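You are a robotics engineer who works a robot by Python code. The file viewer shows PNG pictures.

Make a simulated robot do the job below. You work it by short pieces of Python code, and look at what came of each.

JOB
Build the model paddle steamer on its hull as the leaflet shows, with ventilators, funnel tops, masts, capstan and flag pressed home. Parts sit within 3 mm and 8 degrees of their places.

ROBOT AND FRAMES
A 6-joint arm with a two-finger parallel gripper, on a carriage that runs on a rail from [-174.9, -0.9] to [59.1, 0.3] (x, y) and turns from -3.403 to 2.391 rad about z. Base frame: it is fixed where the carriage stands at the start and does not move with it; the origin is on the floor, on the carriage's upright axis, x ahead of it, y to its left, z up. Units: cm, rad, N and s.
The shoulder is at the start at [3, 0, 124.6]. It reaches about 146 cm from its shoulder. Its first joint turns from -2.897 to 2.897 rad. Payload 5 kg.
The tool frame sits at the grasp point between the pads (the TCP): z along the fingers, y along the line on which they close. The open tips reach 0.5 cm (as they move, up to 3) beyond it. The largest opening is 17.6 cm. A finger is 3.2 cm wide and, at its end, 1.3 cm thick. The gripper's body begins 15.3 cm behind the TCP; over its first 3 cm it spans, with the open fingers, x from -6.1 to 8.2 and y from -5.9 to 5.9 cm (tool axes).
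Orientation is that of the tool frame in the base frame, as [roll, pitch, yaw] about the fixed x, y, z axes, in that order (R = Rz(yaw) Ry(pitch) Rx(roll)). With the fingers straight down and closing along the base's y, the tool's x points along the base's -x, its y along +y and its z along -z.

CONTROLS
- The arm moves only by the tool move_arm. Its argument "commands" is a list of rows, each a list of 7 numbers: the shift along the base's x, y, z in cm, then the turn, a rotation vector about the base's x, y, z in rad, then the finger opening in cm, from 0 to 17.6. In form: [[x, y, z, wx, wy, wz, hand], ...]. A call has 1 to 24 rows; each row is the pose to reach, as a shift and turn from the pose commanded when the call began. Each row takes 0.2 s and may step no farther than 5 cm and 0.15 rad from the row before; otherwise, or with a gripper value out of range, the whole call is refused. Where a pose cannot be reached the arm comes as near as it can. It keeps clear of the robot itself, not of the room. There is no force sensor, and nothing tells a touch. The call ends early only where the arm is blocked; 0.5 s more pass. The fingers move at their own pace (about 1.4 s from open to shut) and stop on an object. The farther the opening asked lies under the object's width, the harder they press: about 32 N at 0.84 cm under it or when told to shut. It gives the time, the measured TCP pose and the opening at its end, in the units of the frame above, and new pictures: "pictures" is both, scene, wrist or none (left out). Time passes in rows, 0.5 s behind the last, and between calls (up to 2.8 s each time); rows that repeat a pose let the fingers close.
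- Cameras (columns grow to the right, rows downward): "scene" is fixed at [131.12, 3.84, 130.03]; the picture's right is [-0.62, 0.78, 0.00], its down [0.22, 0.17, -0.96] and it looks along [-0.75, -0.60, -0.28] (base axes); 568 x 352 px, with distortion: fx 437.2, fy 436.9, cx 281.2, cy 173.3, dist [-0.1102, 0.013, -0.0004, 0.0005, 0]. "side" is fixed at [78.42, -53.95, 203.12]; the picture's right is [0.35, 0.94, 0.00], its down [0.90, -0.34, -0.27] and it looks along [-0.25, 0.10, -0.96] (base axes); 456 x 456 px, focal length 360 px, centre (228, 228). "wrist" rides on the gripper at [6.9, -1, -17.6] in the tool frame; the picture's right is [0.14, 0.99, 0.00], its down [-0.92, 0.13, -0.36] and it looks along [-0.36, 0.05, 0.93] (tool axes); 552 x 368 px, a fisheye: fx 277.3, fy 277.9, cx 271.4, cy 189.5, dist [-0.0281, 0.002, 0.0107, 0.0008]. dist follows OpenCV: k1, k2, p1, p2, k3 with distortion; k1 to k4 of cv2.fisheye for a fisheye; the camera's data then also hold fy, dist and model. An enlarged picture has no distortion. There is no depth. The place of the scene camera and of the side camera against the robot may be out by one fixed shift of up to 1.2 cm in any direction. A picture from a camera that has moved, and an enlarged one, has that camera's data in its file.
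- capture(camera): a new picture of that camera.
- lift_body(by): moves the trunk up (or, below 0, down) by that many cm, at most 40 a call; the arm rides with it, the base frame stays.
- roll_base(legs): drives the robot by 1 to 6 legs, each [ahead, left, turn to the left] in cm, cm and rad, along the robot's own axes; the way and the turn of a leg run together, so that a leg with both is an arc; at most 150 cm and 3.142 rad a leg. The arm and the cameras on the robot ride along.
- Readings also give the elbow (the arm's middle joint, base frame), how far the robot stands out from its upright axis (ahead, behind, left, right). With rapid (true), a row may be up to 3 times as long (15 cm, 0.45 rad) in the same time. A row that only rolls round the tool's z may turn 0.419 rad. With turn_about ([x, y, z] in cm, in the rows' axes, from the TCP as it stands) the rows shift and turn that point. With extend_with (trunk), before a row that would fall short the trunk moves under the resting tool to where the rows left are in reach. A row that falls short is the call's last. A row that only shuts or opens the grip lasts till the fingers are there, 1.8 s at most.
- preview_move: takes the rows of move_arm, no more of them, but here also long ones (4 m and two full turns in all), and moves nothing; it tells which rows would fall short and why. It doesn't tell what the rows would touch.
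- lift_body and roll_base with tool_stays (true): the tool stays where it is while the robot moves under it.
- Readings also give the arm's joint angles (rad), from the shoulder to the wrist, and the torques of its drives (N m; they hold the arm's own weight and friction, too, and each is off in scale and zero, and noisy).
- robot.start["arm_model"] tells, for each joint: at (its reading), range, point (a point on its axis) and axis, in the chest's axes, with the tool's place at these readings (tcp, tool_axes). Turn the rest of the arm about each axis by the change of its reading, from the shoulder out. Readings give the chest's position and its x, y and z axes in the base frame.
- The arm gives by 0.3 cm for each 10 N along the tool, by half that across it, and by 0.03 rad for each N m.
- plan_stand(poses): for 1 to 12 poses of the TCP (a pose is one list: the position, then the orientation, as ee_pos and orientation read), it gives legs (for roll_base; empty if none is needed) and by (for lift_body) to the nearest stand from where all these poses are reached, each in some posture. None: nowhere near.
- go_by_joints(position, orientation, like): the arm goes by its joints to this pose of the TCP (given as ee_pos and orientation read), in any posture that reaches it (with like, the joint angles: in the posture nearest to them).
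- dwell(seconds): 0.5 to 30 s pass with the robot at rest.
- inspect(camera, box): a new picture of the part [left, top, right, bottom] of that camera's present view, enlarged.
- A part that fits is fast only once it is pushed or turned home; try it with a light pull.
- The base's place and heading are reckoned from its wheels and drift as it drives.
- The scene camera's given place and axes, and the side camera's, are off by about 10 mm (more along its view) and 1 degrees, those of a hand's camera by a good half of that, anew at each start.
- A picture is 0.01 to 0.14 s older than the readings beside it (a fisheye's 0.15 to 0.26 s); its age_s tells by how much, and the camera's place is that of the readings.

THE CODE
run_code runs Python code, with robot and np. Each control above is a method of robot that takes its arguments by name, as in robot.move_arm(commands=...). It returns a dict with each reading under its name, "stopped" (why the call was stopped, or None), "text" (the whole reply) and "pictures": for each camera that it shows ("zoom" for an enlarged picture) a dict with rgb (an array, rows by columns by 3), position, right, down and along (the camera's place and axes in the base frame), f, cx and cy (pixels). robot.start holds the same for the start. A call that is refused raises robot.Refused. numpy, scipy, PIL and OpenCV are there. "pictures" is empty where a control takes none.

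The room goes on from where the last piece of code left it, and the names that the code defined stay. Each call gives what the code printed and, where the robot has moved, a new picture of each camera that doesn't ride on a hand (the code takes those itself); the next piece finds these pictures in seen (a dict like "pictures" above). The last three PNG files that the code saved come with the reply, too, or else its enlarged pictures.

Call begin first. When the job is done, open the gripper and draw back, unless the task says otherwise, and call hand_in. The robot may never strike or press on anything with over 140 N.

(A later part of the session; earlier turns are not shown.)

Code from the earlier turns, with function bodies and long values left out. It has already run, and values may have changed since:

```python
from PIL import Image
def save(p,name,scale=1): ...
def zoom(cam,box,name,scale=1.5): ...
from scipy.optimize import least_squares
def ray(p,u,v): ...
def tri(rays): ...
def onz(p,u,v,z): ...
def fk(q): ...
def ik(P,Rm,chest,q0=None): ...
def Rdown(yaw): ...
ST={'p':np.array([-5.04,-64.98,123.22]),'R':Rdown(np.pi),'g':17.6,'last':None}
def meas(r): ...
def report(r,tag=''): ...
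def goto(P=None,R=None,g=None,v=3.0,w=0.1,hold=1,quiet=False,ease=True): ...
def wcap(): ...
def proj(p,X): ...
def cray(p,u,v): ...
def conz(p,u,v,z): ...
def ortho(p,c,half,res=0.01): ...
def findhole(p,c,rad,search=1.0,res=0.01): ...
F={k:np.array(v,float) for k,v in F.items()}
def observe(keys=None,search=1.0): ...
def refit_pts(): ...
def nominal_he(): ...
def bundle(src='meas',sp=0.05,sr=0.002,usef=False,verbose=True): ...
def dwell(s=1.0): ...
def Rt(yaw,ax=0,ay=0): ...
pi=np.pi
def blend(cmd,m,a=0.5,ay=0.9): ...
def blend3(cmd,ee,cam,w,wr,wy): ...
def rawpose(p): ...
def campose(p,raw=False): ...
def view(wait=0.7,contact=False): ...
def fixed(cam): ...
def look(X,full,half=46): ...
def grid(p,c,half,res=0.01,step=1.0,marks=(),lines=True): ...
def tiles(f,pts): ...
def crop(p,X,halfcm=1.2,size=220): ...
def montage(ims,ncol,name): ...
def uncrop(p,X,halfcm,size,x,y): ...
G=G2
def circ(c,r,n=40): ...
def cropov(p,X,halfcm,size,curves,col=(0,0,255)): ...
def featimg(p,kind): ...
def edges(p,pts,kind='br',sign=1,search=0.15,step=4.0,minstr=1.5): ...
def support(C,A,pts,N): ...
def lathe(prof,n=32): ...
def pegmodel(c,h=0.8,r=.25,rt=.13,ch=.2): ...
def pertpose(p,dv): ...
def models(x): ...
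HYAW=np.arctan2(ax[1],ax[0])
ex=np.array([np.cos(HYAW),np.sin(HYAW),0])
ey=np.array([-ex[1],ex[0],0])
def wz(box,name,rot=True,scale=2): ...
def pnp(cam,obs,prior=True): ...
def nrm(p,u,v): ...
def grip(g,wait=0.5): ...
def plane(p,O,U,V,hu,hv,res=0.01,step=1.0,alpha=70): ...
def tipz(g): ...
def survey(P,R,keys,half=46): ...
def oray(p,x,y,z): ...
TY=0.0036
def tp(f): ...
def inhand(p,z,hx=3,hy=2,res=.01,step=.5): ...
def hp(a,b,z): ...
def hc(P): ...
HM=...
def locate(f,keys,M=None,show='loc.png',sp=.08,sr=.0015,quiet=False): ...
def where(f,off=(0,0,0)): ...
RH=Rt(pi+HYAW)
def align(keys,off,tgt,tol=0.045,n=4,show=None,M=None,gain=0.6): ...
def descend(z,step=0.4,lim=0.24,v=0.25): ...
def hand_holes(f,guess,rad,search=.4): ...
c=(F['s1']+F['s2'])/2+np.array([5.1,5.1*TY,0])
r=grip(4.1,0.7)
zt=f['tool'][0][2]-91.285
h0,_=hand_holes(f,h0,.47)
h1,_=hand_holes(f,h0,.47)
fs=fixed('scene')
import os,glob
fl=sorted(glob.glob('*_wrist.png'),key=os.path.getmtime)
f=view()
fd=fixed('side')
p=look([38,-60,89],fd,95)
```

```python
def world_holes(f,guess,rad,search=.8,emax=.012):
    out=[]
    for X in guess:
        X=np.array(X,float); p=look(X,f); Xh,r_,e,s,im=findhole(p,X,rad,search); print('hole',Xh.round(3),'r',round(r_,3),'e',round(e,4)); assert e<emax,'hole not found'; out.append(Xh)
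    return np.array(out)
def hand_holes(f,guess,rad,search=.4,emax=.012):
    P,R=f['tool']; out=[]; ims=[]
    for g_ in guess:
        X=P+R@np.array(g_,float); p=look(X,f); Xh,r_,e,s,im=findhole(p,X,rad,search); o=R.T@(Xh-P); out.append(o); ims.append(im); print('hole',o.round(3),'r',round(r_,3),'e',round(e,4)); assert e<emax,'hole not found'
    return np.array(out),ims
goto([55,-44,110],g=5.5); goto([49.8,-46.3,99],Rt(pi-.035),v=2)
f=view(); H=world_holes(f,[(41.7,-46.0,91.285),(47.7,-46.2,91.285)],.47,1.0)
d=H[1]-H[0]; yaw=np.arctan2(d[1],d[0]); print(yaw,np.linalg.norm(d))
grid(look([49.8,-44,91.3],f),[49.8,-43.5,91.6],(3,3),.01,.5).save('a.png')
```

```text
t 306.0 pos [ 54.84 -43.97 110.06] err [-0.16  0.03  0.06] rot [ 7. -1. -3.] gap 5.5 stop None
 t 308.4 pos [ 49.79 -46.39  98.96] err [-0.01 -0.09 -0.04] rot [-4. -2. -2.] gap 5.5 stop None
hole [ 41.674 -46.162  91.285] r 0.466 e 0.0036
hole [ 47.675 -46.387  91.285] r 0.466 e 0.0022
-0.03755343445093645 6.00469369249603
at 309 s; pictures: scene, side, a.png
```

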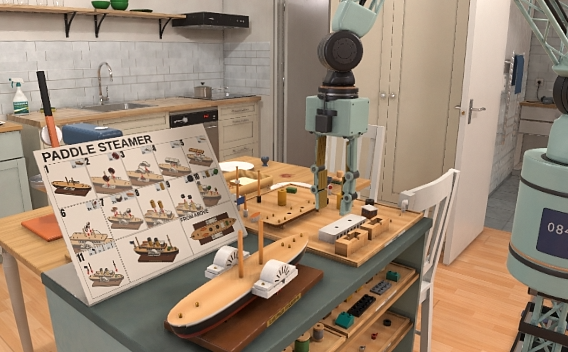

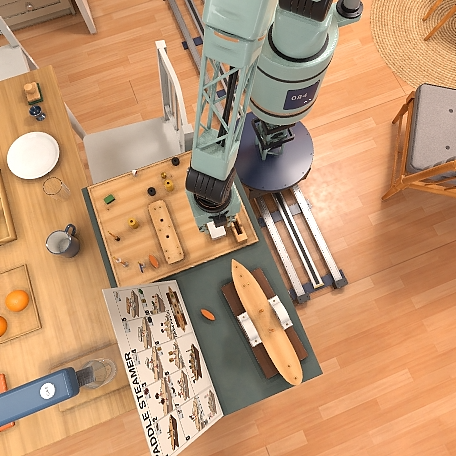

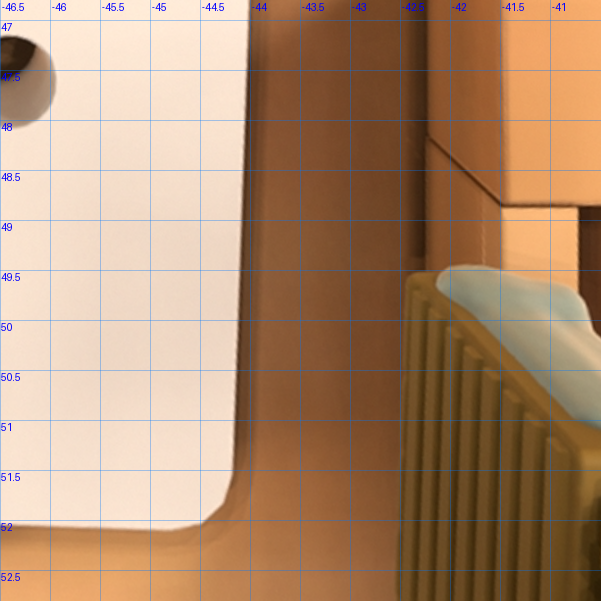

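```python
u=d/np.linalg.norm(d); c=H.mean(0)+5.1*u
goto([c[0],c[1]-.03,95],Rt(pi+yaw),v=1); f=view(); zt=f['tool'][0][2]-91.285; h0,_=hand_holes(f,[(8.1,0,zt),(2.1,0,zt)],.47); assert abs(h0[1][1])<.2
descend(92.92,step=.7,v=.4)
f=view(); zt=f['tool'][0][2]-91.285; h0,_=hand_holes(f,[(8.1,0,zt),(2.1,0,zt)],.47)
r=grip(4.1,0.7); report(r); f=view(0); zt=f['tool'][0][2]-91.285; h0[:,2]=zt
h0,_=hand_holes(f,h0,.47)
goto(ST['p']+[0,0,1.5],v=.5); goto(ST['p']+[0,0,4],v=1.5); f=view(); h1,_=hand_holes(f,h0,.47); print(np.linalg.norm(h1[0]-h1[1]))
fs=fixed('scene'); save(look(c+[-4,0,5],fs,70),'b.png',2)
```

```text
t 310.8 pos [ 49.76 -46.45  95.18] err [-0.01  0.05  0.18] rot [-4. -2.  1.] gap 5.5 stop None
hole [8.067 0.059 3.808] r 0.467 e 0.0035
hole [2.052 0.067 3.808] r 0.469 e 0.0026
down 94.30:(-0.08 0.04 0.06) 93.60:(0.07 0.08 -0.12) 92.92:(0.11 0.01 -0.03)
hole [ 8.153 -0.012  1.622] r 0.468 e 0.0032
hole [2.134 0.003 1.622] r 0.47 e 0.0027
 t 316.1 pos [ 49.74 -46.31  92.99] err [-0.03  0.19  0.07] rot [-4. -4.  1.] gap 4.76 stop None
hole [ 8.091 -0.035  1.641] r 0.469 e 0.0033
hole [ 2.066 -0.018  1.641] r 0.47 e 0.0026
 t 317.6 pos [ 49.92 -46.58  94.5 ] err [ 0.15 -0.08  0.08] rot [-4. -4.  1.] gap 4.76 stop None
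 t 319.0 pos [ 49.86 -46.54  98.47] err [ 0.09 -0.04  0.05] rot [ 3. -1.  1.] gap 4.76 stop None
hole [ 8.089 -0.034  1.641] r 0.473 e 0.0033
hole [ 2.075 -0.02   1.641] r 0.474 e 0.0036
6.014260210955539
at 320 s; pictures: scene, side, b.png
```

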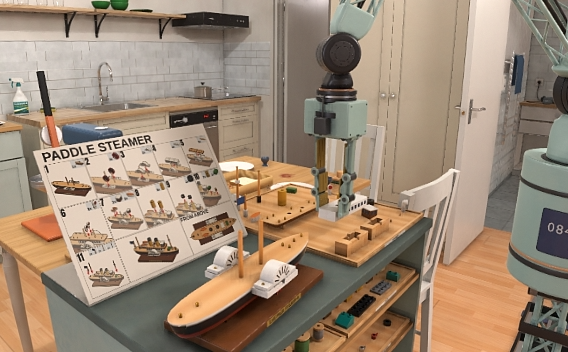

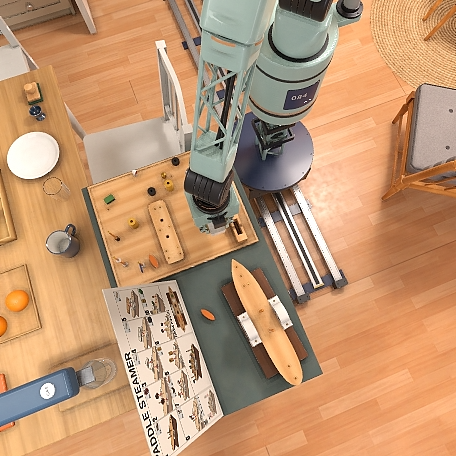

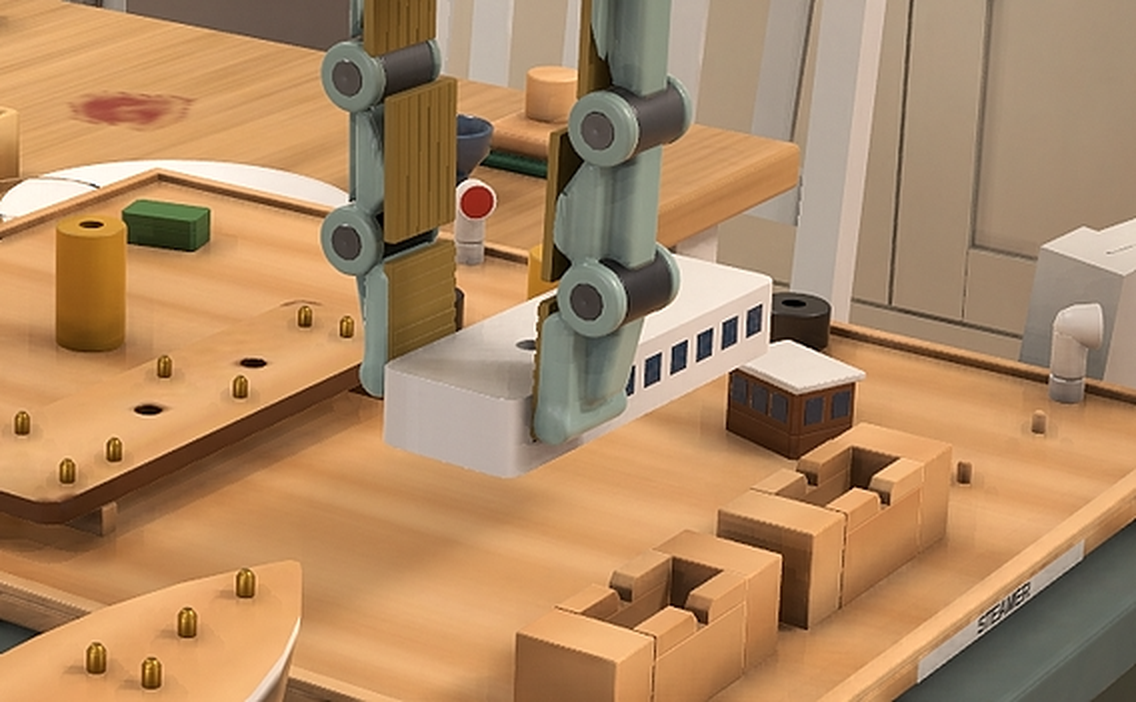

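```python
for k in ['pF','pA','sF','sA']: HM[k+'t']=lathe([(.236,-.25),(.236,-.2),(.13,0)])+G[k]
off=h1.mean(0)+[0,0,2.4]; dy=np.arctan2(*(h1[0]-h1[1])[[1,0]]); print(dy)
Rs=Rt(pi+HYAW+dy)
goto([50,-46.5,111],v=2.5); goto(hp(5.08,.03,111),Rs,v=2.5); goto(hp(5.08,.03,107.6),v=.8)
f=view(); h2,_=hand_holes(f,h1,.47); off=h2.mean(0)+[0,0,2.4]
ks=['pFt','sFt','mm','fl']
locate(f,ks); [where(f,h+[0,0,2.4]) for h in h2]; save(f,'a.png',1.5)
fs=fixed('scene'); save(look(hp(0,0,103.5),fs,70),'b.png',2)
```

```text
-0.002263523529615196
 t 322.0 pos [ 49.92 -46.58 111.23] err [-0.08 -0.08  0.23] rot [ 3. -1.  1.] gap 4.76 stop None
 t 325.9 pos [ 86.48 -42.56 111.08] err [-0.13  0.06  0.08] rot [-0. -5. -5.] gap 4.76 stop None
 t 327.6 pos [ 86.69 -42.63 107.7 ] err [ 0.08 -0.01  0.1 ] rot [-0. -5. -5.] gap 4.76 stop None
hole [ 8.09  -0.028  1.641] r 0.47 e 0.0039
hole [ 2.076 -0.019  1.641] r 0.473 e 0.0044
locate shift [ 0.023  0.01  -0.031] [-0.2 -0.1  1.1] {'pFt': (19, 0.021), 'sFt': (15, 0.022), 'mm': (23, 0.007), 'fl': (22, 0.005)}
hull coords [ -2.927   0.045 103.572] rot(ex,ey,z) mrad [-0.3 -3.3 -5.1]
hull coords [  3.086   0.023 103.591] rot(ex,ey,z) mrad [-0.3 -3.3 -5.1]
at 328 s; pictures: scene, side, loc.png, a.png, b.png
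```

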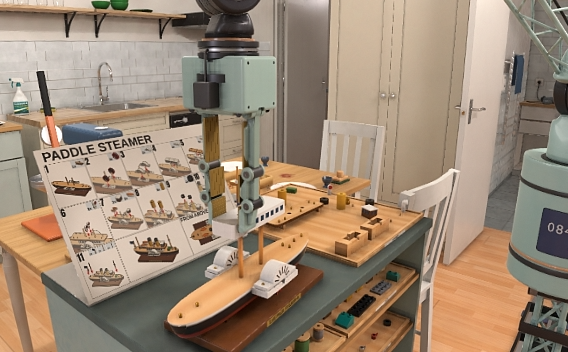

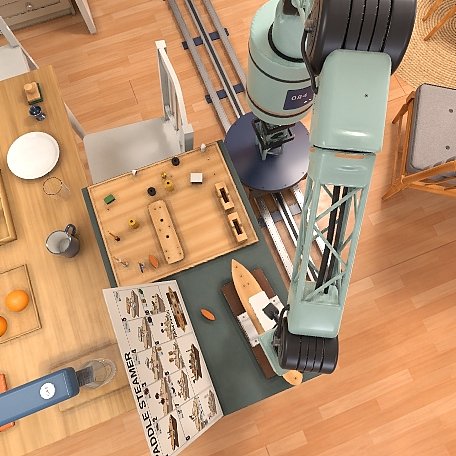

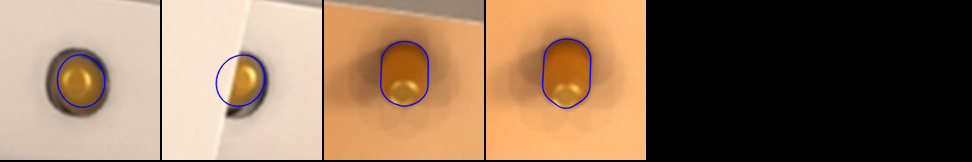

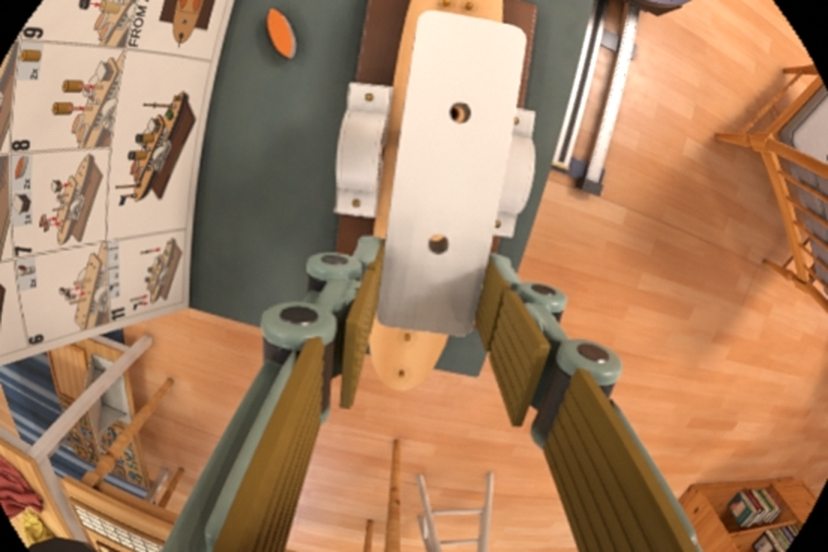

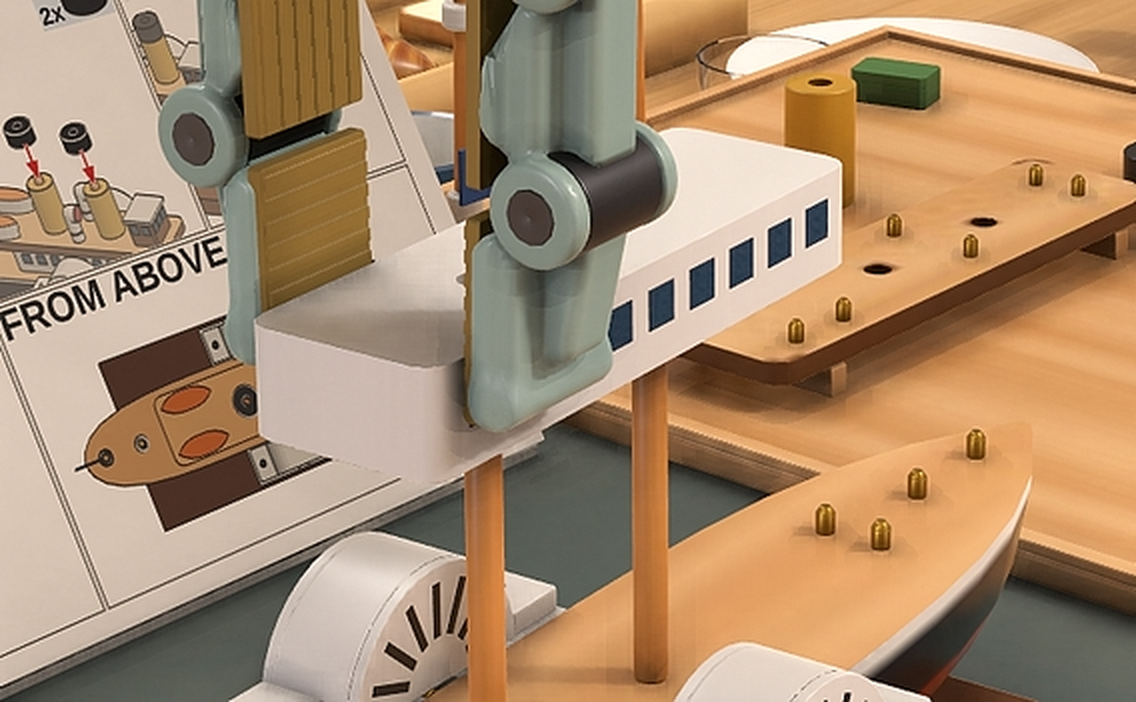

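```python
ks=['pFt','pAt','mm','fl']
goto(ST['p']-.05*ex-.02*ey,Rt(pi+HYAW+dy+.003),quiet=True)
f=align(ks,off,(0,0),show='loc.png'); [where(f,h+[0,0,2.4]) for h in h2]
ok=descend(106.2,step=.28)
f=view(); h3,ims=hand_holes(f,h2,.47,emax=.05); locate(f,ks,show=None); [where(f,h+[0,0,2.4]) for h in h3]; montage(ims,2,'a.png')
```

```text
locate shift [ 0.055 -0.01   0.066] [-0.1  0.1  1.6] {'pFt': (19, 0.035), 'pAt': (20, 0.049), 'mm': (23, 0.004), 'fl': (22, 0.003)}
hull coords [  0.012  -0.055 103.613] rot(ex,ey,z) mrad [ 0.2 -2.4  2.6]
hull coords [  0.02   -0.057 103.604] rot(ex,ey,z) mrad [ 0.1 -2.4  2.9]
hull coords [  0.012  -0.05  103.623] rot(ex,ey,z) mrad [-0.  -2.2  2.6]
hull coords [  0.05    0.066 103.575] rot(ex,ey,z) mrad [-0.3 -2.3  3.5]
hull coords [ -2.957   0.05  103.568] rot(ex,ey,z) mrad [-0.3 -2.3  3.5]
hull coords [  3.057   0.081 103.582] rot(ex,ey,z) mrad [-0.3 -2.3  3.5]
down 107.32:(0.01 -0.06 0.10) 107.04:(-0.07 0.02 -0.04) 106.76:(0.03 0.01 -0.07) 106.48:(-0.05 -0.08 0.03) 106.20:(-0.02 -0.06 0.07)
hole [ 8.09  -0.026  1.641] r 0.468 e 0.0027
hole [ 2.069 -0.018  1.641] r 0.466 e 0.002
locate shift [ 0.038 -0.036  0.066] [ 0.  -0.5  0.8] {'pFt': (20, 0.019), 'pAt': (21, 0.041), 'mm': (24, 0.004), 'fl': (23, 0.003)}
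hull coords [ -3.031  -0.009 102.24 ] rot(ex,ey,z) mrad [-1.5 -3.7  4.5]
hull coords [  2.99    0.026 102.263] rot(ex,ey,z) mrad [-1.5 -3.7  4.5]
at 338 s; pictures: scene, side, loc.png, a.png
```

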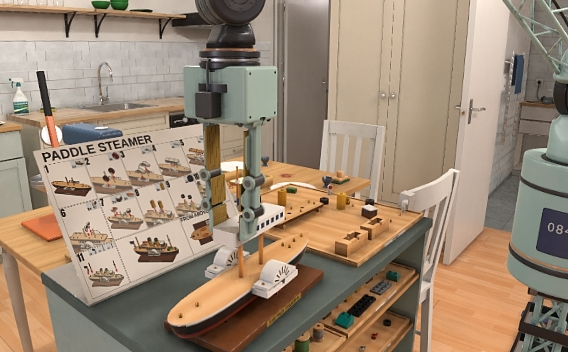

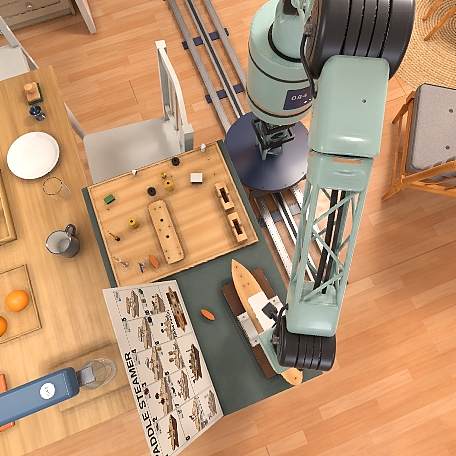

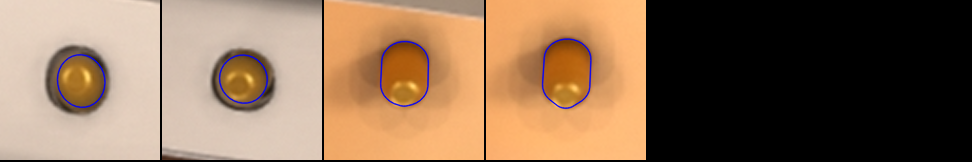

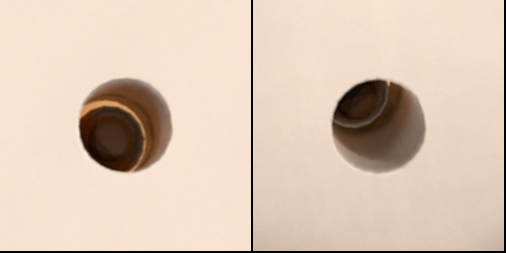

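```python
ok=descend(100.6,step=.8,v=.4)
fs=fixed('scene'); save(look(hp(3,1,98),fs,50),'a.png',1.5)
if ok: ok=descend(98.62,step=.4)
f=view(); locate(f,['pFt','mm','fl'],show=None); where(f,off)
fs=fixed('scene'); save(look(hp(3,1,97),fs,50),'b.png',2)
P,R=f['tool']; save(look(P+R@[2,0,2],f,80),'c.png',1.5)
```

```text
down 105.40:(0.01 -0.08 0.13) 104.60:(0.09 0.07 -0.02) 103.80:(0.14 -0.08 0.03) 103.00:(0.03 0.02 0.12) 102.20:(0.16 0.02 0.03) 101.40:(0.11 -0.01 0.08) 100.60:(0.01 0.03 0.03)
down 100.20:(0.28 0.00 -0.05) 99.80:(0.07 -0.19 0.01) 99.40:(0.05 -0.02 -0.03) 99.00:(0.03 0.08 0.05) 98.62:(0.01 -0.10 0.05)
locate shift [ 0.083 -0.004  0.006] [ 0.3 -0.3  0.6] {'pFt': (27, 0.023), 'mm': (30, 0.005), 'fl': (28, 0.004)}
hull coords [-0.04   0.025 94.538] rot(ex,ey,z) mrad [-0.  -2.7  2.7]
at 347 s; pictures: scene, side, a.png, b.png, c.png
```

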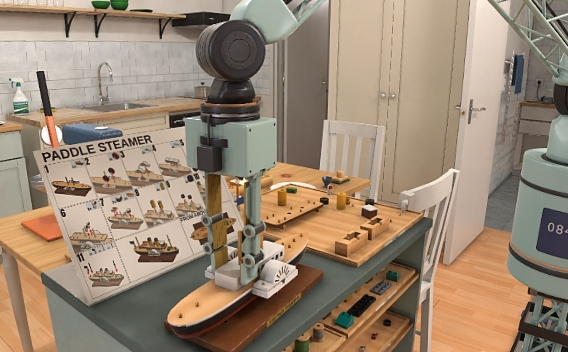

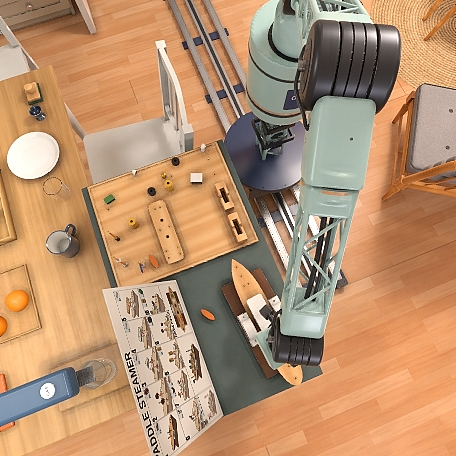

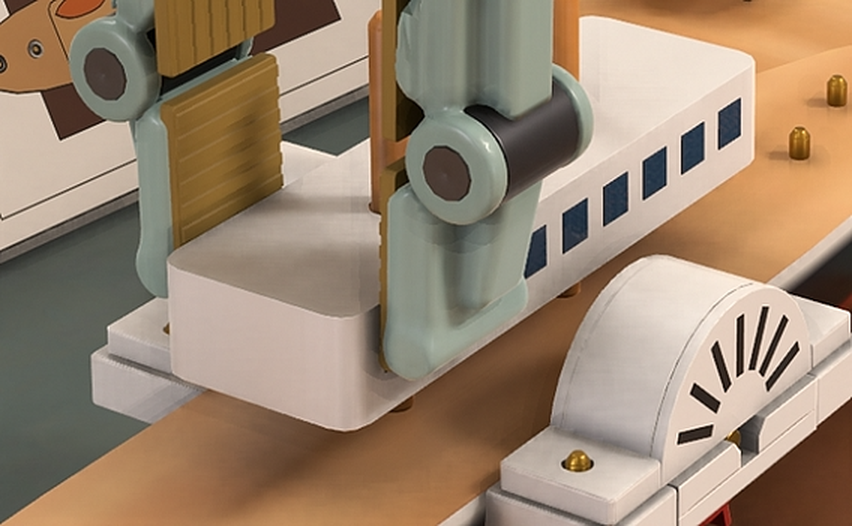

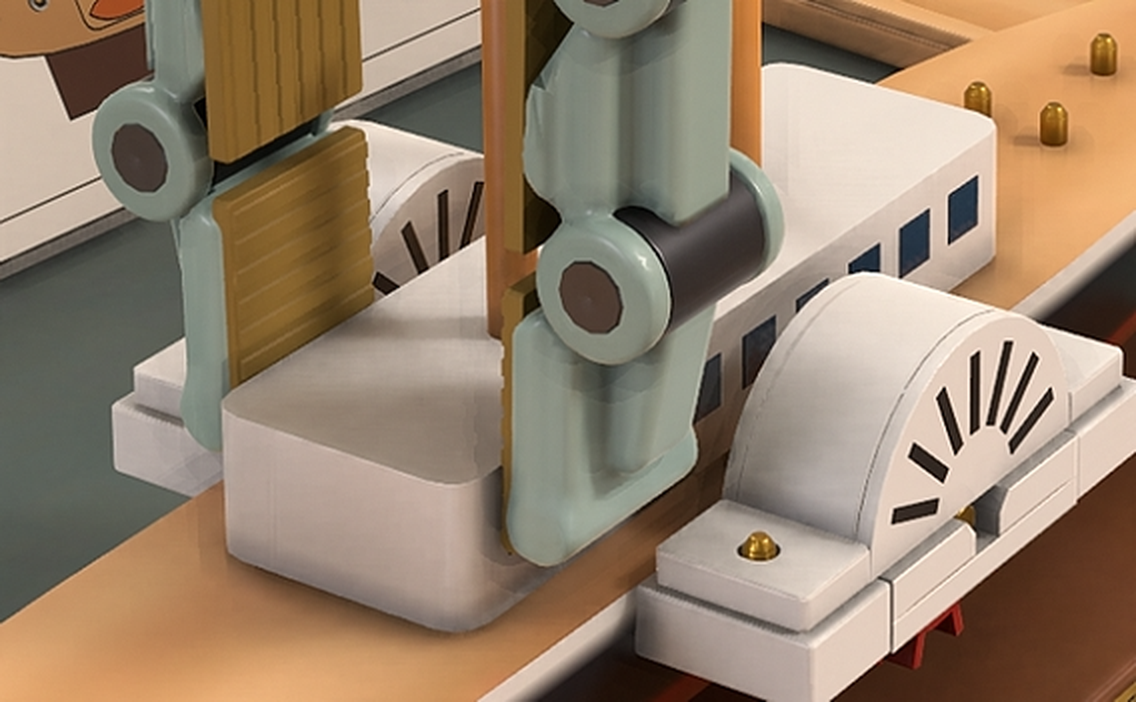

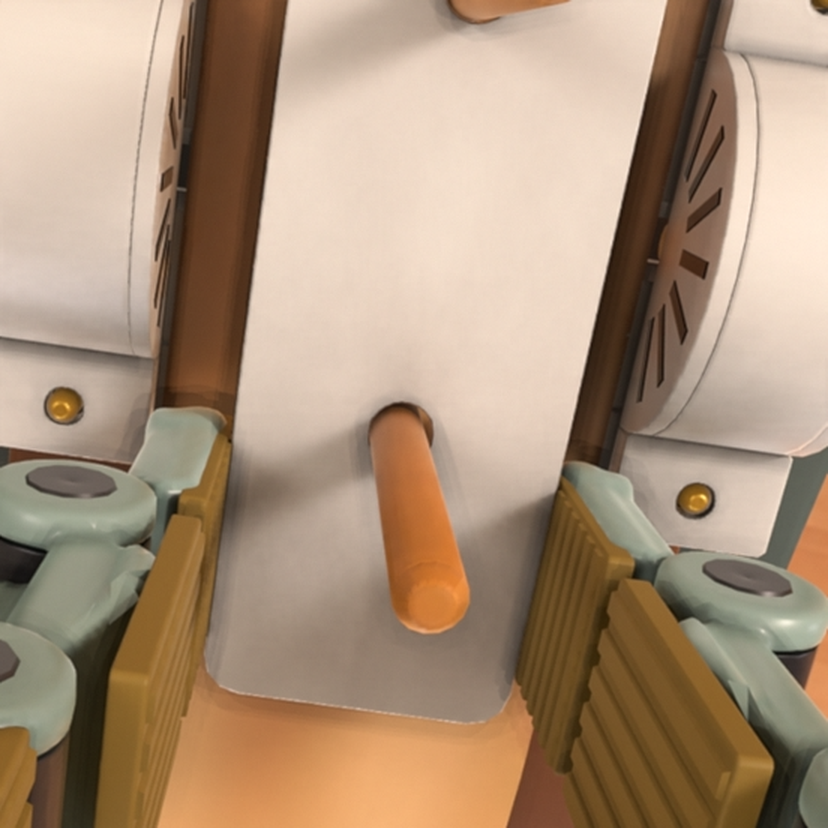

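```python
grip(5.6,.5); goto(ST['p']+[0,0,3],v=1); goto(hp(5.08,0,109),v=2.5)
goto([55,-56,109],Rt(pi+TY),6.8); goto([48.25,-62,108]); goto([48.25,-62,97],v=2)
f=view(); H=world_holes(f,[F['d1'],F['d2']],.47,1.0); d=H[1]-H[0]; yaw=np.arctan2(d[1],d[0]); print(yaw,np.linalg.norm(d))
save(f,'a.png',1.5)
u=d/np.linalg.norm(d); c=H.mean(0)+5.1*u
goto([c[0],c[1],94.5],Rt(pi+yaw),v=1); descend(92.45,step=.7,v=.4)
f=view(); zt=f['tool'][0][2]-90.685; h0,_=hand_holes(f,[(8.1,0,zt),(2.1,0,zt)],.47)
fs=fixed('scene'); save(look(c,fs,46),'b.png',2)
```

```text
t 349.9 pos [ 86.55 -42.65 101.74] err [ 0.02 -0.1   0.12] rot [ 1. -4.  2.] gap 5.64 stop None
 t 351.6 pos [ 86.45 -42.7  108.89] err [-0.17 -0.05 -0.11] rot [ 1. -4.  2.] gap 5.64 stop None
 t 354.7 pos [ 54.95 -55.88 109.3 ] err [-0.05  0.12  0.3 ] rot [ 1. -8.  1.] gap 6.85 stop None
 t 356.4 pos [ 48.25 -61.97 107.96] err [ 0.    0.03 -0.04] rot [ 2. -6.  2.] gap 6.85 stop None
 t 358.6 pos [ 48.2  -62.    97.08] err [-0.05  0.    0.08] rot [-1. -4.  2.] gap 6.85 stop None
hole [ 40.158 -62.089  90.694] r 0.432 e 0.0119
hole [ 46.135 -62.023  90.685] r 0.465 e 0.0041
0.010946476243991575 5.977669966631011
 t 360.5 pos [ 48.29 -61.91  94.54] err [0.04 0.09 0.04] rot [ 3. -3.  4.] gap 6.85 stop None
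down 93.80:(-0.02 -0.04 0.17) 93.10:(-0.13 0.06 -0.07) 92.45:(-0.06 0.07 0.16)
hole [8.052 0.087 1.805] r 0.467 e 0.0069
hole [2.05  0.021 1.805] r 0.466 e 0.0038
at 364 s; pictures: scene, side, a.png, b.png
```

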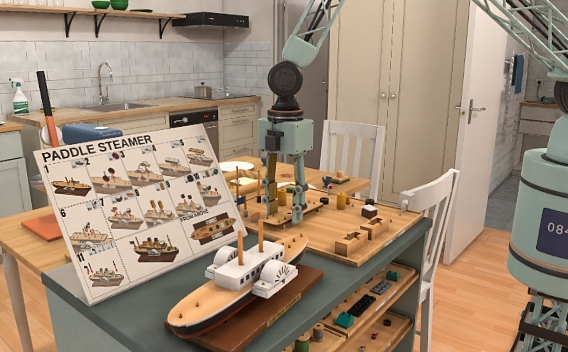

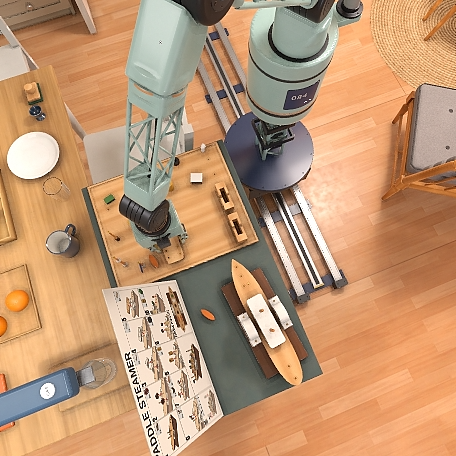

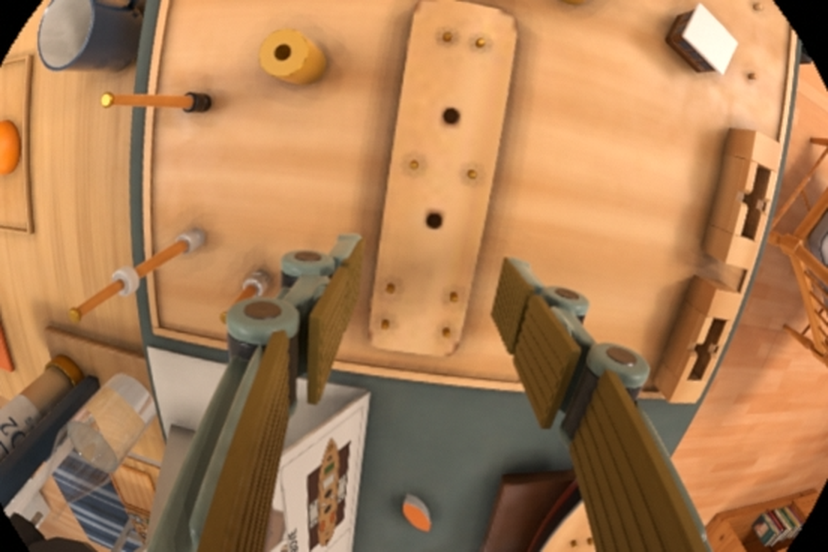

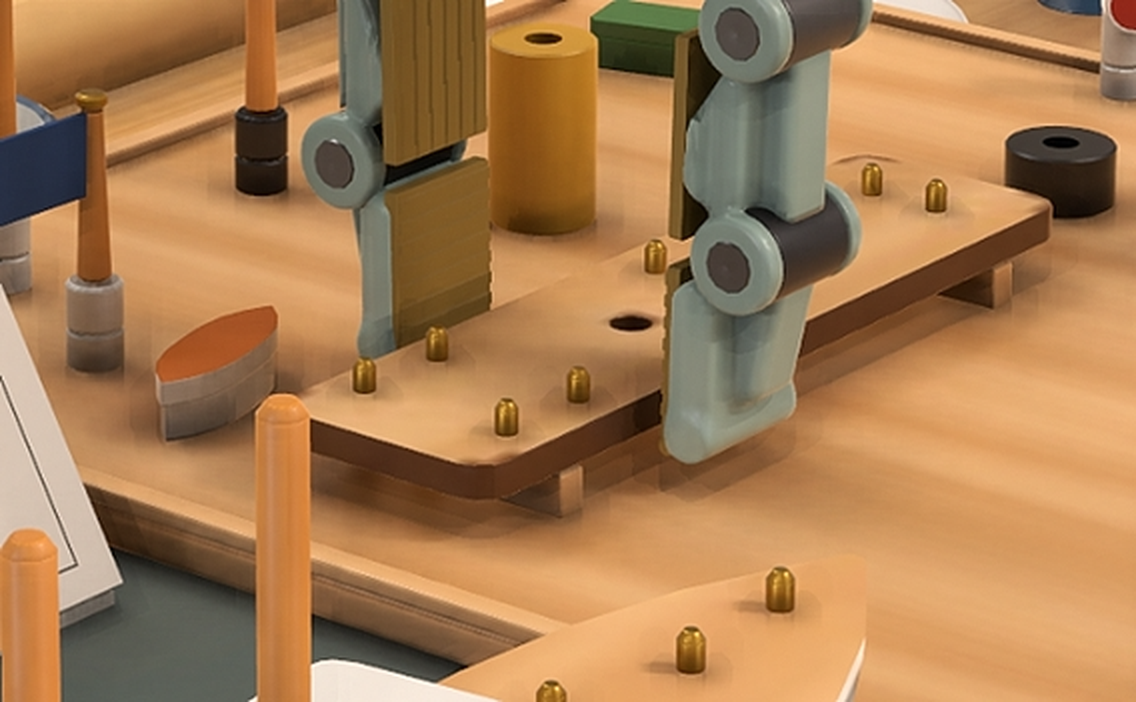

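```python
goto(R=Rt(pi+.002),quiet=True)
r=grip(5.15,0.7); report(r); f=view(0); zt=f['tool'][0][2]-90.685; h0[:,2]=zt
h0,_=hand_holes(f,h0,.47,emax=.02)
goto(ST['p']+[0,0,1.5],v=.5); goto(ST['p']+[0,0,4],v=1.5); f=view(); h1,_=hand_holes(f,h0,.47,emax=.02); print(np.linalg.norm(h1[0]-h1[1]))
P,R=f['tool']; fs=fixed('scene'); p=look(P+R@[4,0,2],fs,70); 
plane(p,P+R@[0,2.9,0],R[:,0],R[:,2],(-7,16),(0,4),.02,1).save('a.png')
```

```text
t 365.8 pos [ 48.18 -61.93  92.62] err [-0.07  0.07  0.17] rot [ 1. -3.  4.] gap 5.8 stop None
hole [8.056 0.014 1.828] r 0.468 e 0.0073
hole [ 2.046 -0.004  1.828] r 0.468 e 0.0041
 t 367.2 pos [ 48.2  -61.95  93.95] err [-0.05  0.05  0.  ] rot [ 1. -3.  4.] gap 5.8 stop None
 t 368.5 pos [ 48.31 -61.89  97.95] err [0.06 0.11 0.  ] rot [ 1. -3.  4.] gap 5.8 stop None
hole [8.121 0.203 1.828] r 0.398 e 0.0355
Traceback (most recent call last):
  File "code55", line 4, in <module>
    goto(ST['p']+[0,0,1.5],v=.5); goto(ST['p']+[0,0,4],v=1.5); f=view(); h1,_=hand_holes(f,h0,.47,emax=.02); print(np.linalg.norm(h1[0]-h1[1]))
                                                                              ~~~~~~~~~~^^^^^^^^^^^^^^^^^^^
  File "code49", line 9, in hand_holes
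    X=P+R@np.array(g_,float); p=look(X,f); Xh,r_,e,s,im=findhole(p,X,rad,search); o=R.T@(Xh-P); out.append(o); ims.append(im); print('hole',o.round(3),'r',round(r_,3),'e',round(e,4)); assert e<emax,'hole not found'
                                                                                                                                                                                               ^^^^^^
AssertionError: hole not found
at 369 s; pictures: scene, side, 1055_zoom.png, 1056_zoom.png, 1061_zoom.png
```

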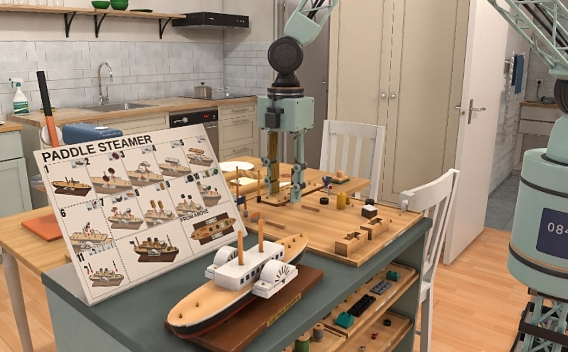

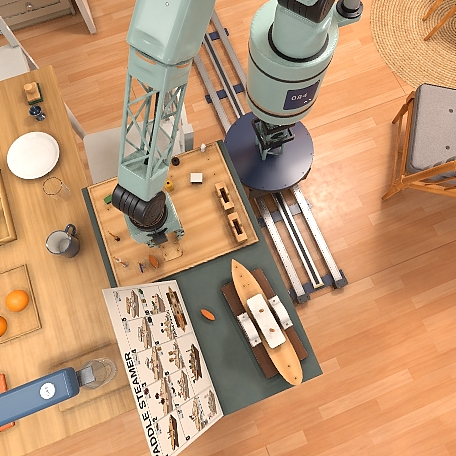

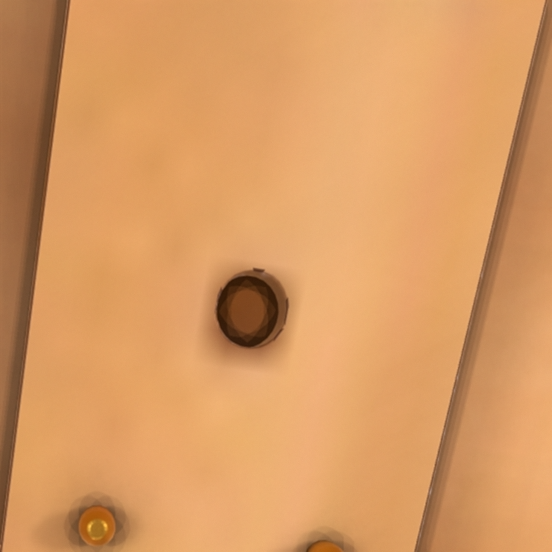

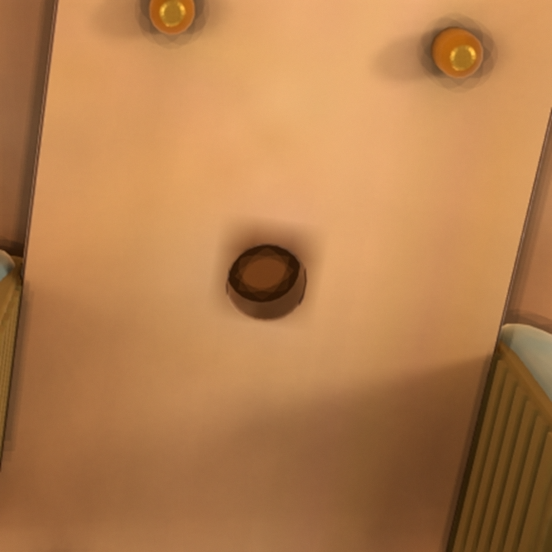

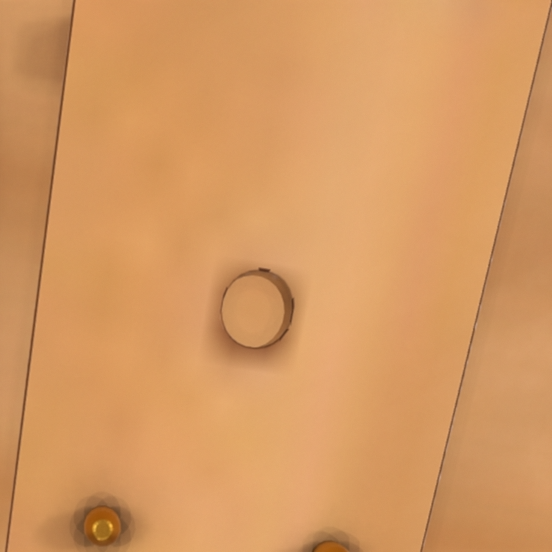

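```python
def hole_overlay(f,hs,rad,extra=(),half=.9,size=360):
    P,R=f['tool']; ims=[]
    for h in hs:
        X=P+R@h; p=look(X,f); ims.append(cropov(p,X,half,size,[circ(X,rad)]+list(extra)))
    return ims
P,R=f['tool']; fs=fixed('scene'); p=look(P+R@[4,0,2],fs,70); 
plane(p,P+R@[0,2.9,0],R[:,0],R[:,2],(-7,16),(0,4),.02,1).save('b.png')
h1=h0.copy(); dy=np.arctan2(*(h1[0]-h1[1])[[1,0]]); print(dy); off=h1.mean(0)+[0,0,.8]
goto([48.3,-60,109],v=2.5); goto([62,-48,109],v=2.5); goto(hp(5.05,0,109),Rt(pi+HYAW+dy),v=2.5); goto(hp(5.05,0,106.2),v=.7)
f=view(); locate(f,['pFt','pAt','fl']); [where(f,h+[0,0,.8]) for h in h1]
montage(hole_overlay(f,h1,.47,[circ(G['postF'],.25),circ(G['postA'],.25)]),2,'a.png')
```

```text
0.0030776230749048426
 t 371.2 pos [ 48.36 -59.84 108.98] err [ 0.06  0.16 -0.02] rot [ 1. -3.  4.] gap 5.8 stop None
 t 373.7 pos [ 62.08 -48.18 109.17] err [ 0.08 -0.18  0.17] rot [ 1. -5.  4.] gap 5.8 stop None
 t 376.8 pos [ 86.62 -42.68 109.08] err [ 0.03 -0.03  0.08] rot [ 2. -1. -1.] gap 5.8 stop None
 t 378.3 pos [ 86.67 -42.65 106.35] err [0.08 0.   0.15] rot [ 1.  1. -1.] gap 5.8 stop None
locate shift [0.086 0.017 0.06 ] [-0.  -0.2  0.7] {'pFt': (20, 0.019), 'pAt': (21, 0.029)}
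hull coords [ -2.892  -0.042 103.697] rot(ex,ey,z) mrad [-0.3 -0.4  3.4]
hull coords [  3.119  -0.041 103.699] rot(ex,ey,z) mrad [-0.3 -0.4  3.4]
at 379 s; pictures: scene, side, b.png, loc.png, a.png
```

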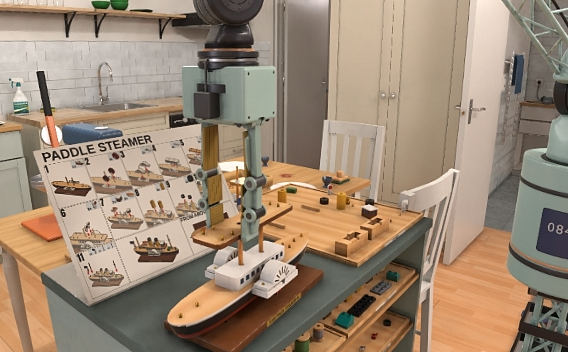

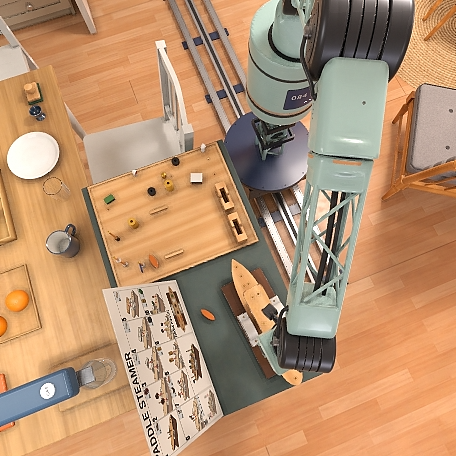

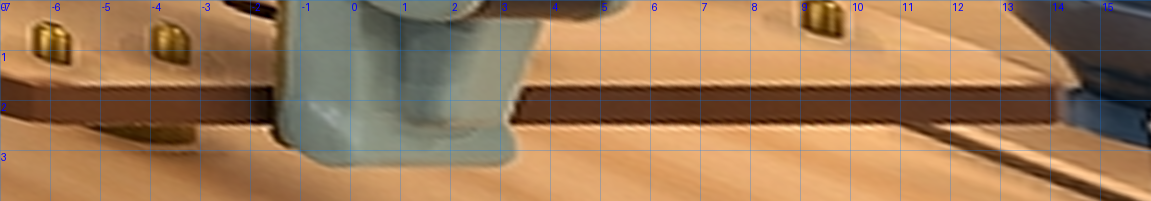

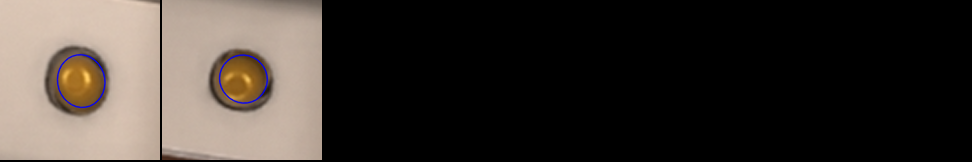

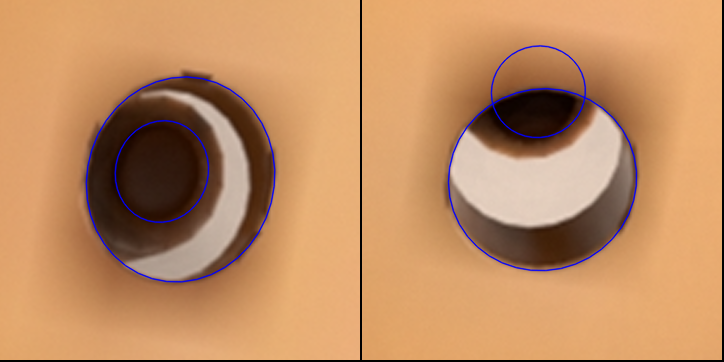

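```python
ks=['pFt','pAt']
goto(ST['p']-.08*ex+.02*ey+[0,0,-.15],quiet=True)
f=align(ks,off,(0,0),tol=.06)
ok=descend(104.9,step=.28)
f=view(); locate(f,ks,show=None); [where(f,h+[0,0,.8]) for h in h1]; ims=hole_overlay(f,h1,.47)
if ok: ok=descend(100.4,step=.75,v=.4)
if ok: ok=descend(99.6,step=.4)
f=view(); locate(f,['pFt','postA'],show=None); where(f,off)
montage(ims+hole_overlay(f,h1,.47),4,'a.png')
fs=fixed('scene'); save(look(hp(2,1,97),fs,60),'b.png',2)
```

```text
locate shift [ 0.115 -0.029  0.055] [-0.2 -0.4  0.7] {'pFt': (20, 0.018), 'pAt': (21, 0.033)}
hull coords [ -0.012  -0.116 103.51 ] rot(ex,ey,z) mrad [ 0.4 -0.8  3.3]
hull coords [  0.016   0.008 103.454] rot(ex,ey,z) mrad [ 0.5 -0.5  3.2]
down 105.77:(0.11 -0.07 0.03) 105.49:(0.07 -0.10 -0.06) 105.21:(0.10 0.00 0.16) 104.93:(-0.08 0.02 0.08) 104.90:(0.01 -0.02 0.09)
locate shift [ 0.077 -0.016  0.102] [-0.3 -0.1  0.8] {'pFt': (21, 0.022), 'pAt': (22, 0.032)}
hull coords [ -3.036   0.037 102.386] rot(ex,ey,z) mrad [-0.1 -0.9  3.8]
hull coords [  2.974   0.042 102.391] rot(ex,ey,z) mrad [-0.1 -0.9  3.8]
down 104.15:(0.14 -0.16 0.09) 103.40:(-0.06 -0.02 0.18) 102.65:(-0.03 -0.05 0.05) 101.90:(-0.02 -0.02 -0.07) 101.15:(0.01 0.00 -0.02) 100.40:(0.07 -0.15 0.13)
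down 100.00:(0.01 -0.09 -0.02) 99.60:(0.09 -0.05 -0.04)
locate shift [ 0.011 -0.043 -0.009] [1.1 0.6 1.2] {'pFt': (25, 0.017), 'postA': (127, 0.012)}
hull coords [-0.059  0.027 96.974] rot(ex,ey,z) mrad [ 0.9 -0.2  4.3]
at 392 s; pictures: scene, side, a.png, b.png
```

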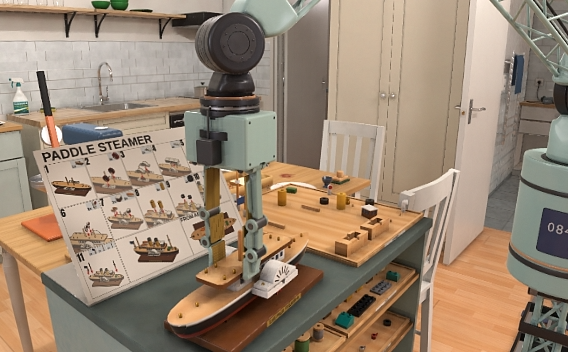

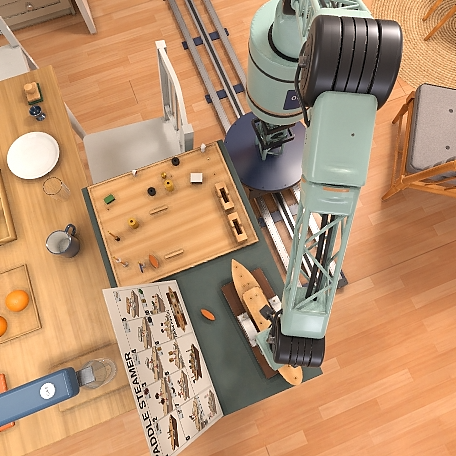

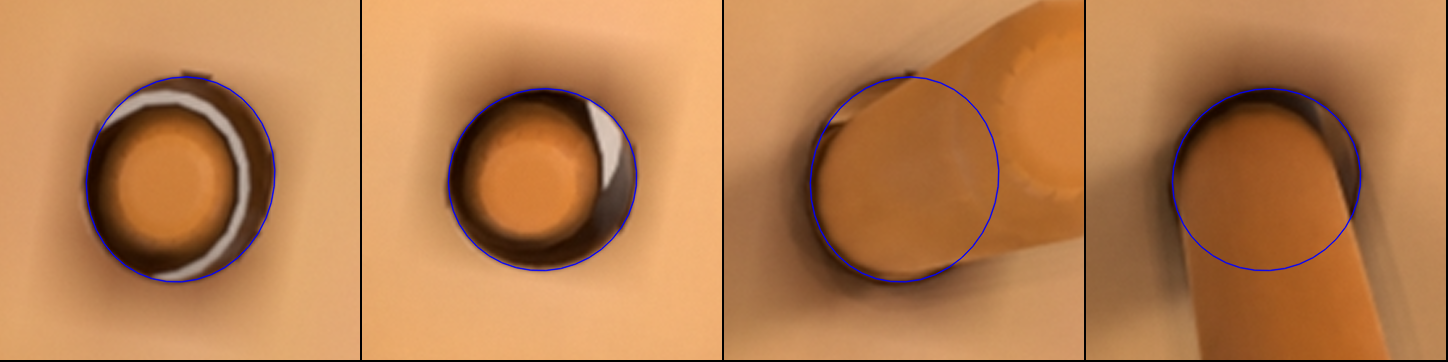

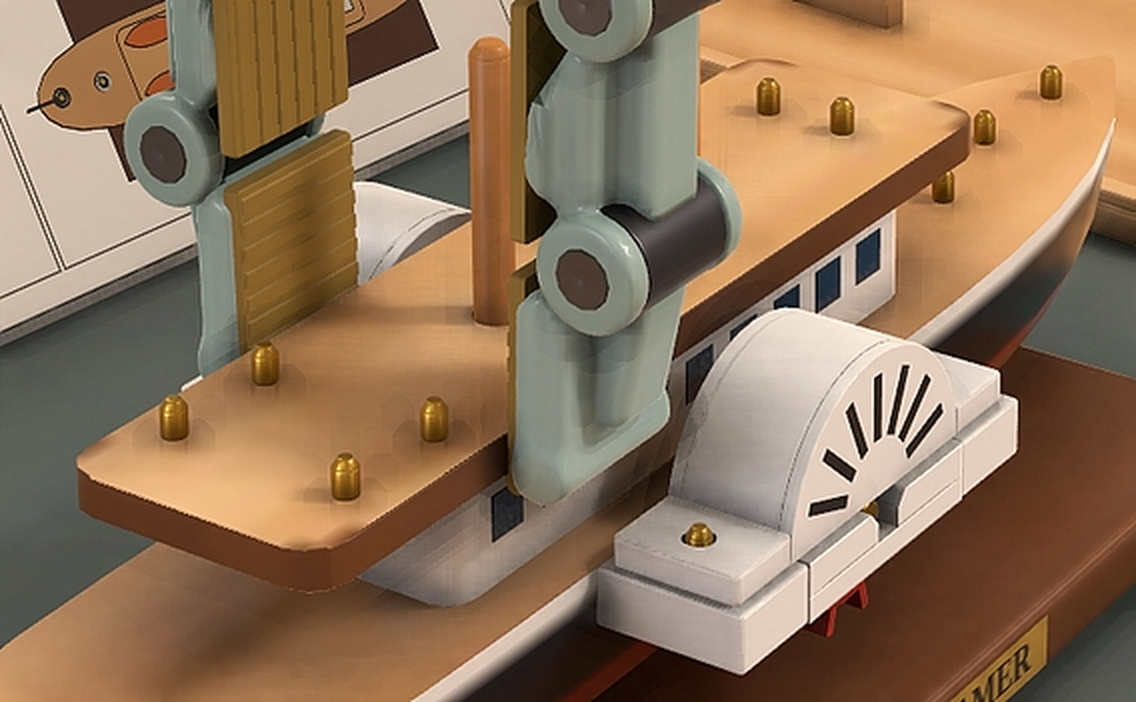

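```python
grip(6.6,.5); goto(ST['p']+[0,0,3],v=1); goto(hp(5.05,0,110),v=2.5); grip(12,0)
U={'whP':hp(-7.6,-.9,98.43),'whS':hp(-7.6,.9,98.43),'vP':hp(0,-1.65,98.43),'vS':hp(0,1.65,98.43),'bP1':hp(7.4,-1.9,98.43),'bP2':hp(9.8,-1.9,98.43),'bS1':hp(7.4,1.9,98.43),'bS2':hp(9.8,1.9,98.43)}
UV=[]
for P,R,ks in [(hp(10,2,110),RH,['mm','fl','postF','postA','pFt','sFt']),(hp(-2,3,110),RH,['cap','fm','h1','h2','postF','postA','fl']),(hp(2,-4,110),Rt(pi+HYAW-1.57),['fm','h1','h2','postF','postA','mm','fl'])]:
    goto(P,R); f=view(); locate(f,ks,show=None); UV.append(tiles(f,U))
def fitpegs(views,U,h=.67,r=.236):
    out={}; ims=[]
    for k,c in U.items():
        x=np.array(c,float)
        for srch in [.35,.2,.1]:
            ob=[(T[k],)+edges(T[k],pegmodel(x,h,r),search=srch,minstr=3) for T in views if k in T]; ob=[o for o in ob if len(o[1])>8]
            def fr(x): return np.concatenate([(support(*campose(p),pegmodel(x,h,r),N)-d)/s for p,N,d,E,s in ob])
            s_=least_squares(fr,x,loss='cauchy',f_scale=.015); x=s_.x
        out[k]=x; print(k,hc(x).round(3),'res',np.median(abs(s_.fun)).round(3),len(ob))
        for T in views:
            if k in T: ims.append(cropov(T[k],x,.7,120,[circ(x,.13),circ(x-[0,0,h],r)]))
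    return out,ims
U,ims=fitpegs(UV,U); montage(ims,9,'a.png')
```

```text
t 395.1 pos [ 86.48 -42.58 102.73] err [-0.02 -0.01  0.13] rot [-0. -3. -0.] gap 6.62 stop None
 t 396.5 pos [ 86.63 -42.62 110.11] err [0.04 0.03 0.11] rot [-2. -3. -0.] gap 6.62 stop None
 t 398.4 pos [ 91.34 -40.03 110.02] err [0.05 0.09 0.02] rot [-3.  1.  3.] gap 11.97 stop None
locate shift [0.113 0.064 0.079] [1.4 0.  0.6] {'mm': (22, 0.008), 'fl': (21, 0.007), 'postF': (69, 0.016), 'postA': (40, 0.032), 'pFt': (18, 0.019), 'sFt': (17, 0.033)}
 t 400.9 pos [ 79.16 -40.56 110.13] err [-0.09 -0.11  0.13] rot [-1. -5.  2.] gap 11.97 stop None
locate shift [ 0.084 -0.019 -0.045] [-1.7  0.4  1.7] {'cap': (22, 0.007), 'fm': (20, 0.008), 'h1': (19, 0.005), 'h2': (19, 0.012), 'postF': (68, 0.015), 'postA': (89, 0.004), 'fl': (19, 0.004)}
 t 405.5 pos [ 84.1  -47.02 110.21] err [ 0.1  -0.06  0.21] rot [-1.  6. -1.] gap 11.97 stop None
locate shift [-0.032 -0.046 -0.02 ] [-0.3  0.6  1.7] {'fm': (19, 0.007), 'h1': (20, 0.008), 'h2': (20, 0.006), 'postF': (54, 0.013), 'postA': (56, 0.015), 'mm': (19, 0.004), 'fl': (18, 0.008)}
whP [-7.457 -0.883 98.379] res 0.005 2
whS [-7.46   0.922 98.404] res 0.003 2
vP [-0.042 -1.561 98.447] res 0.006 3
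vS [-0.043  1.634 98.432] res 0.006 3
bP1 [ 7.266 -1.858 98.465] res 0.007 3
bP2 [ 9.676 -1.856 98.452] res 0.007 3
bS1 [ 7.262  1.948 98.454] res 0.006 3
bS2 [ 9.67   1.951 98.455] res 0.005 3
at 406 s; pictures: scene, side, a.png
```

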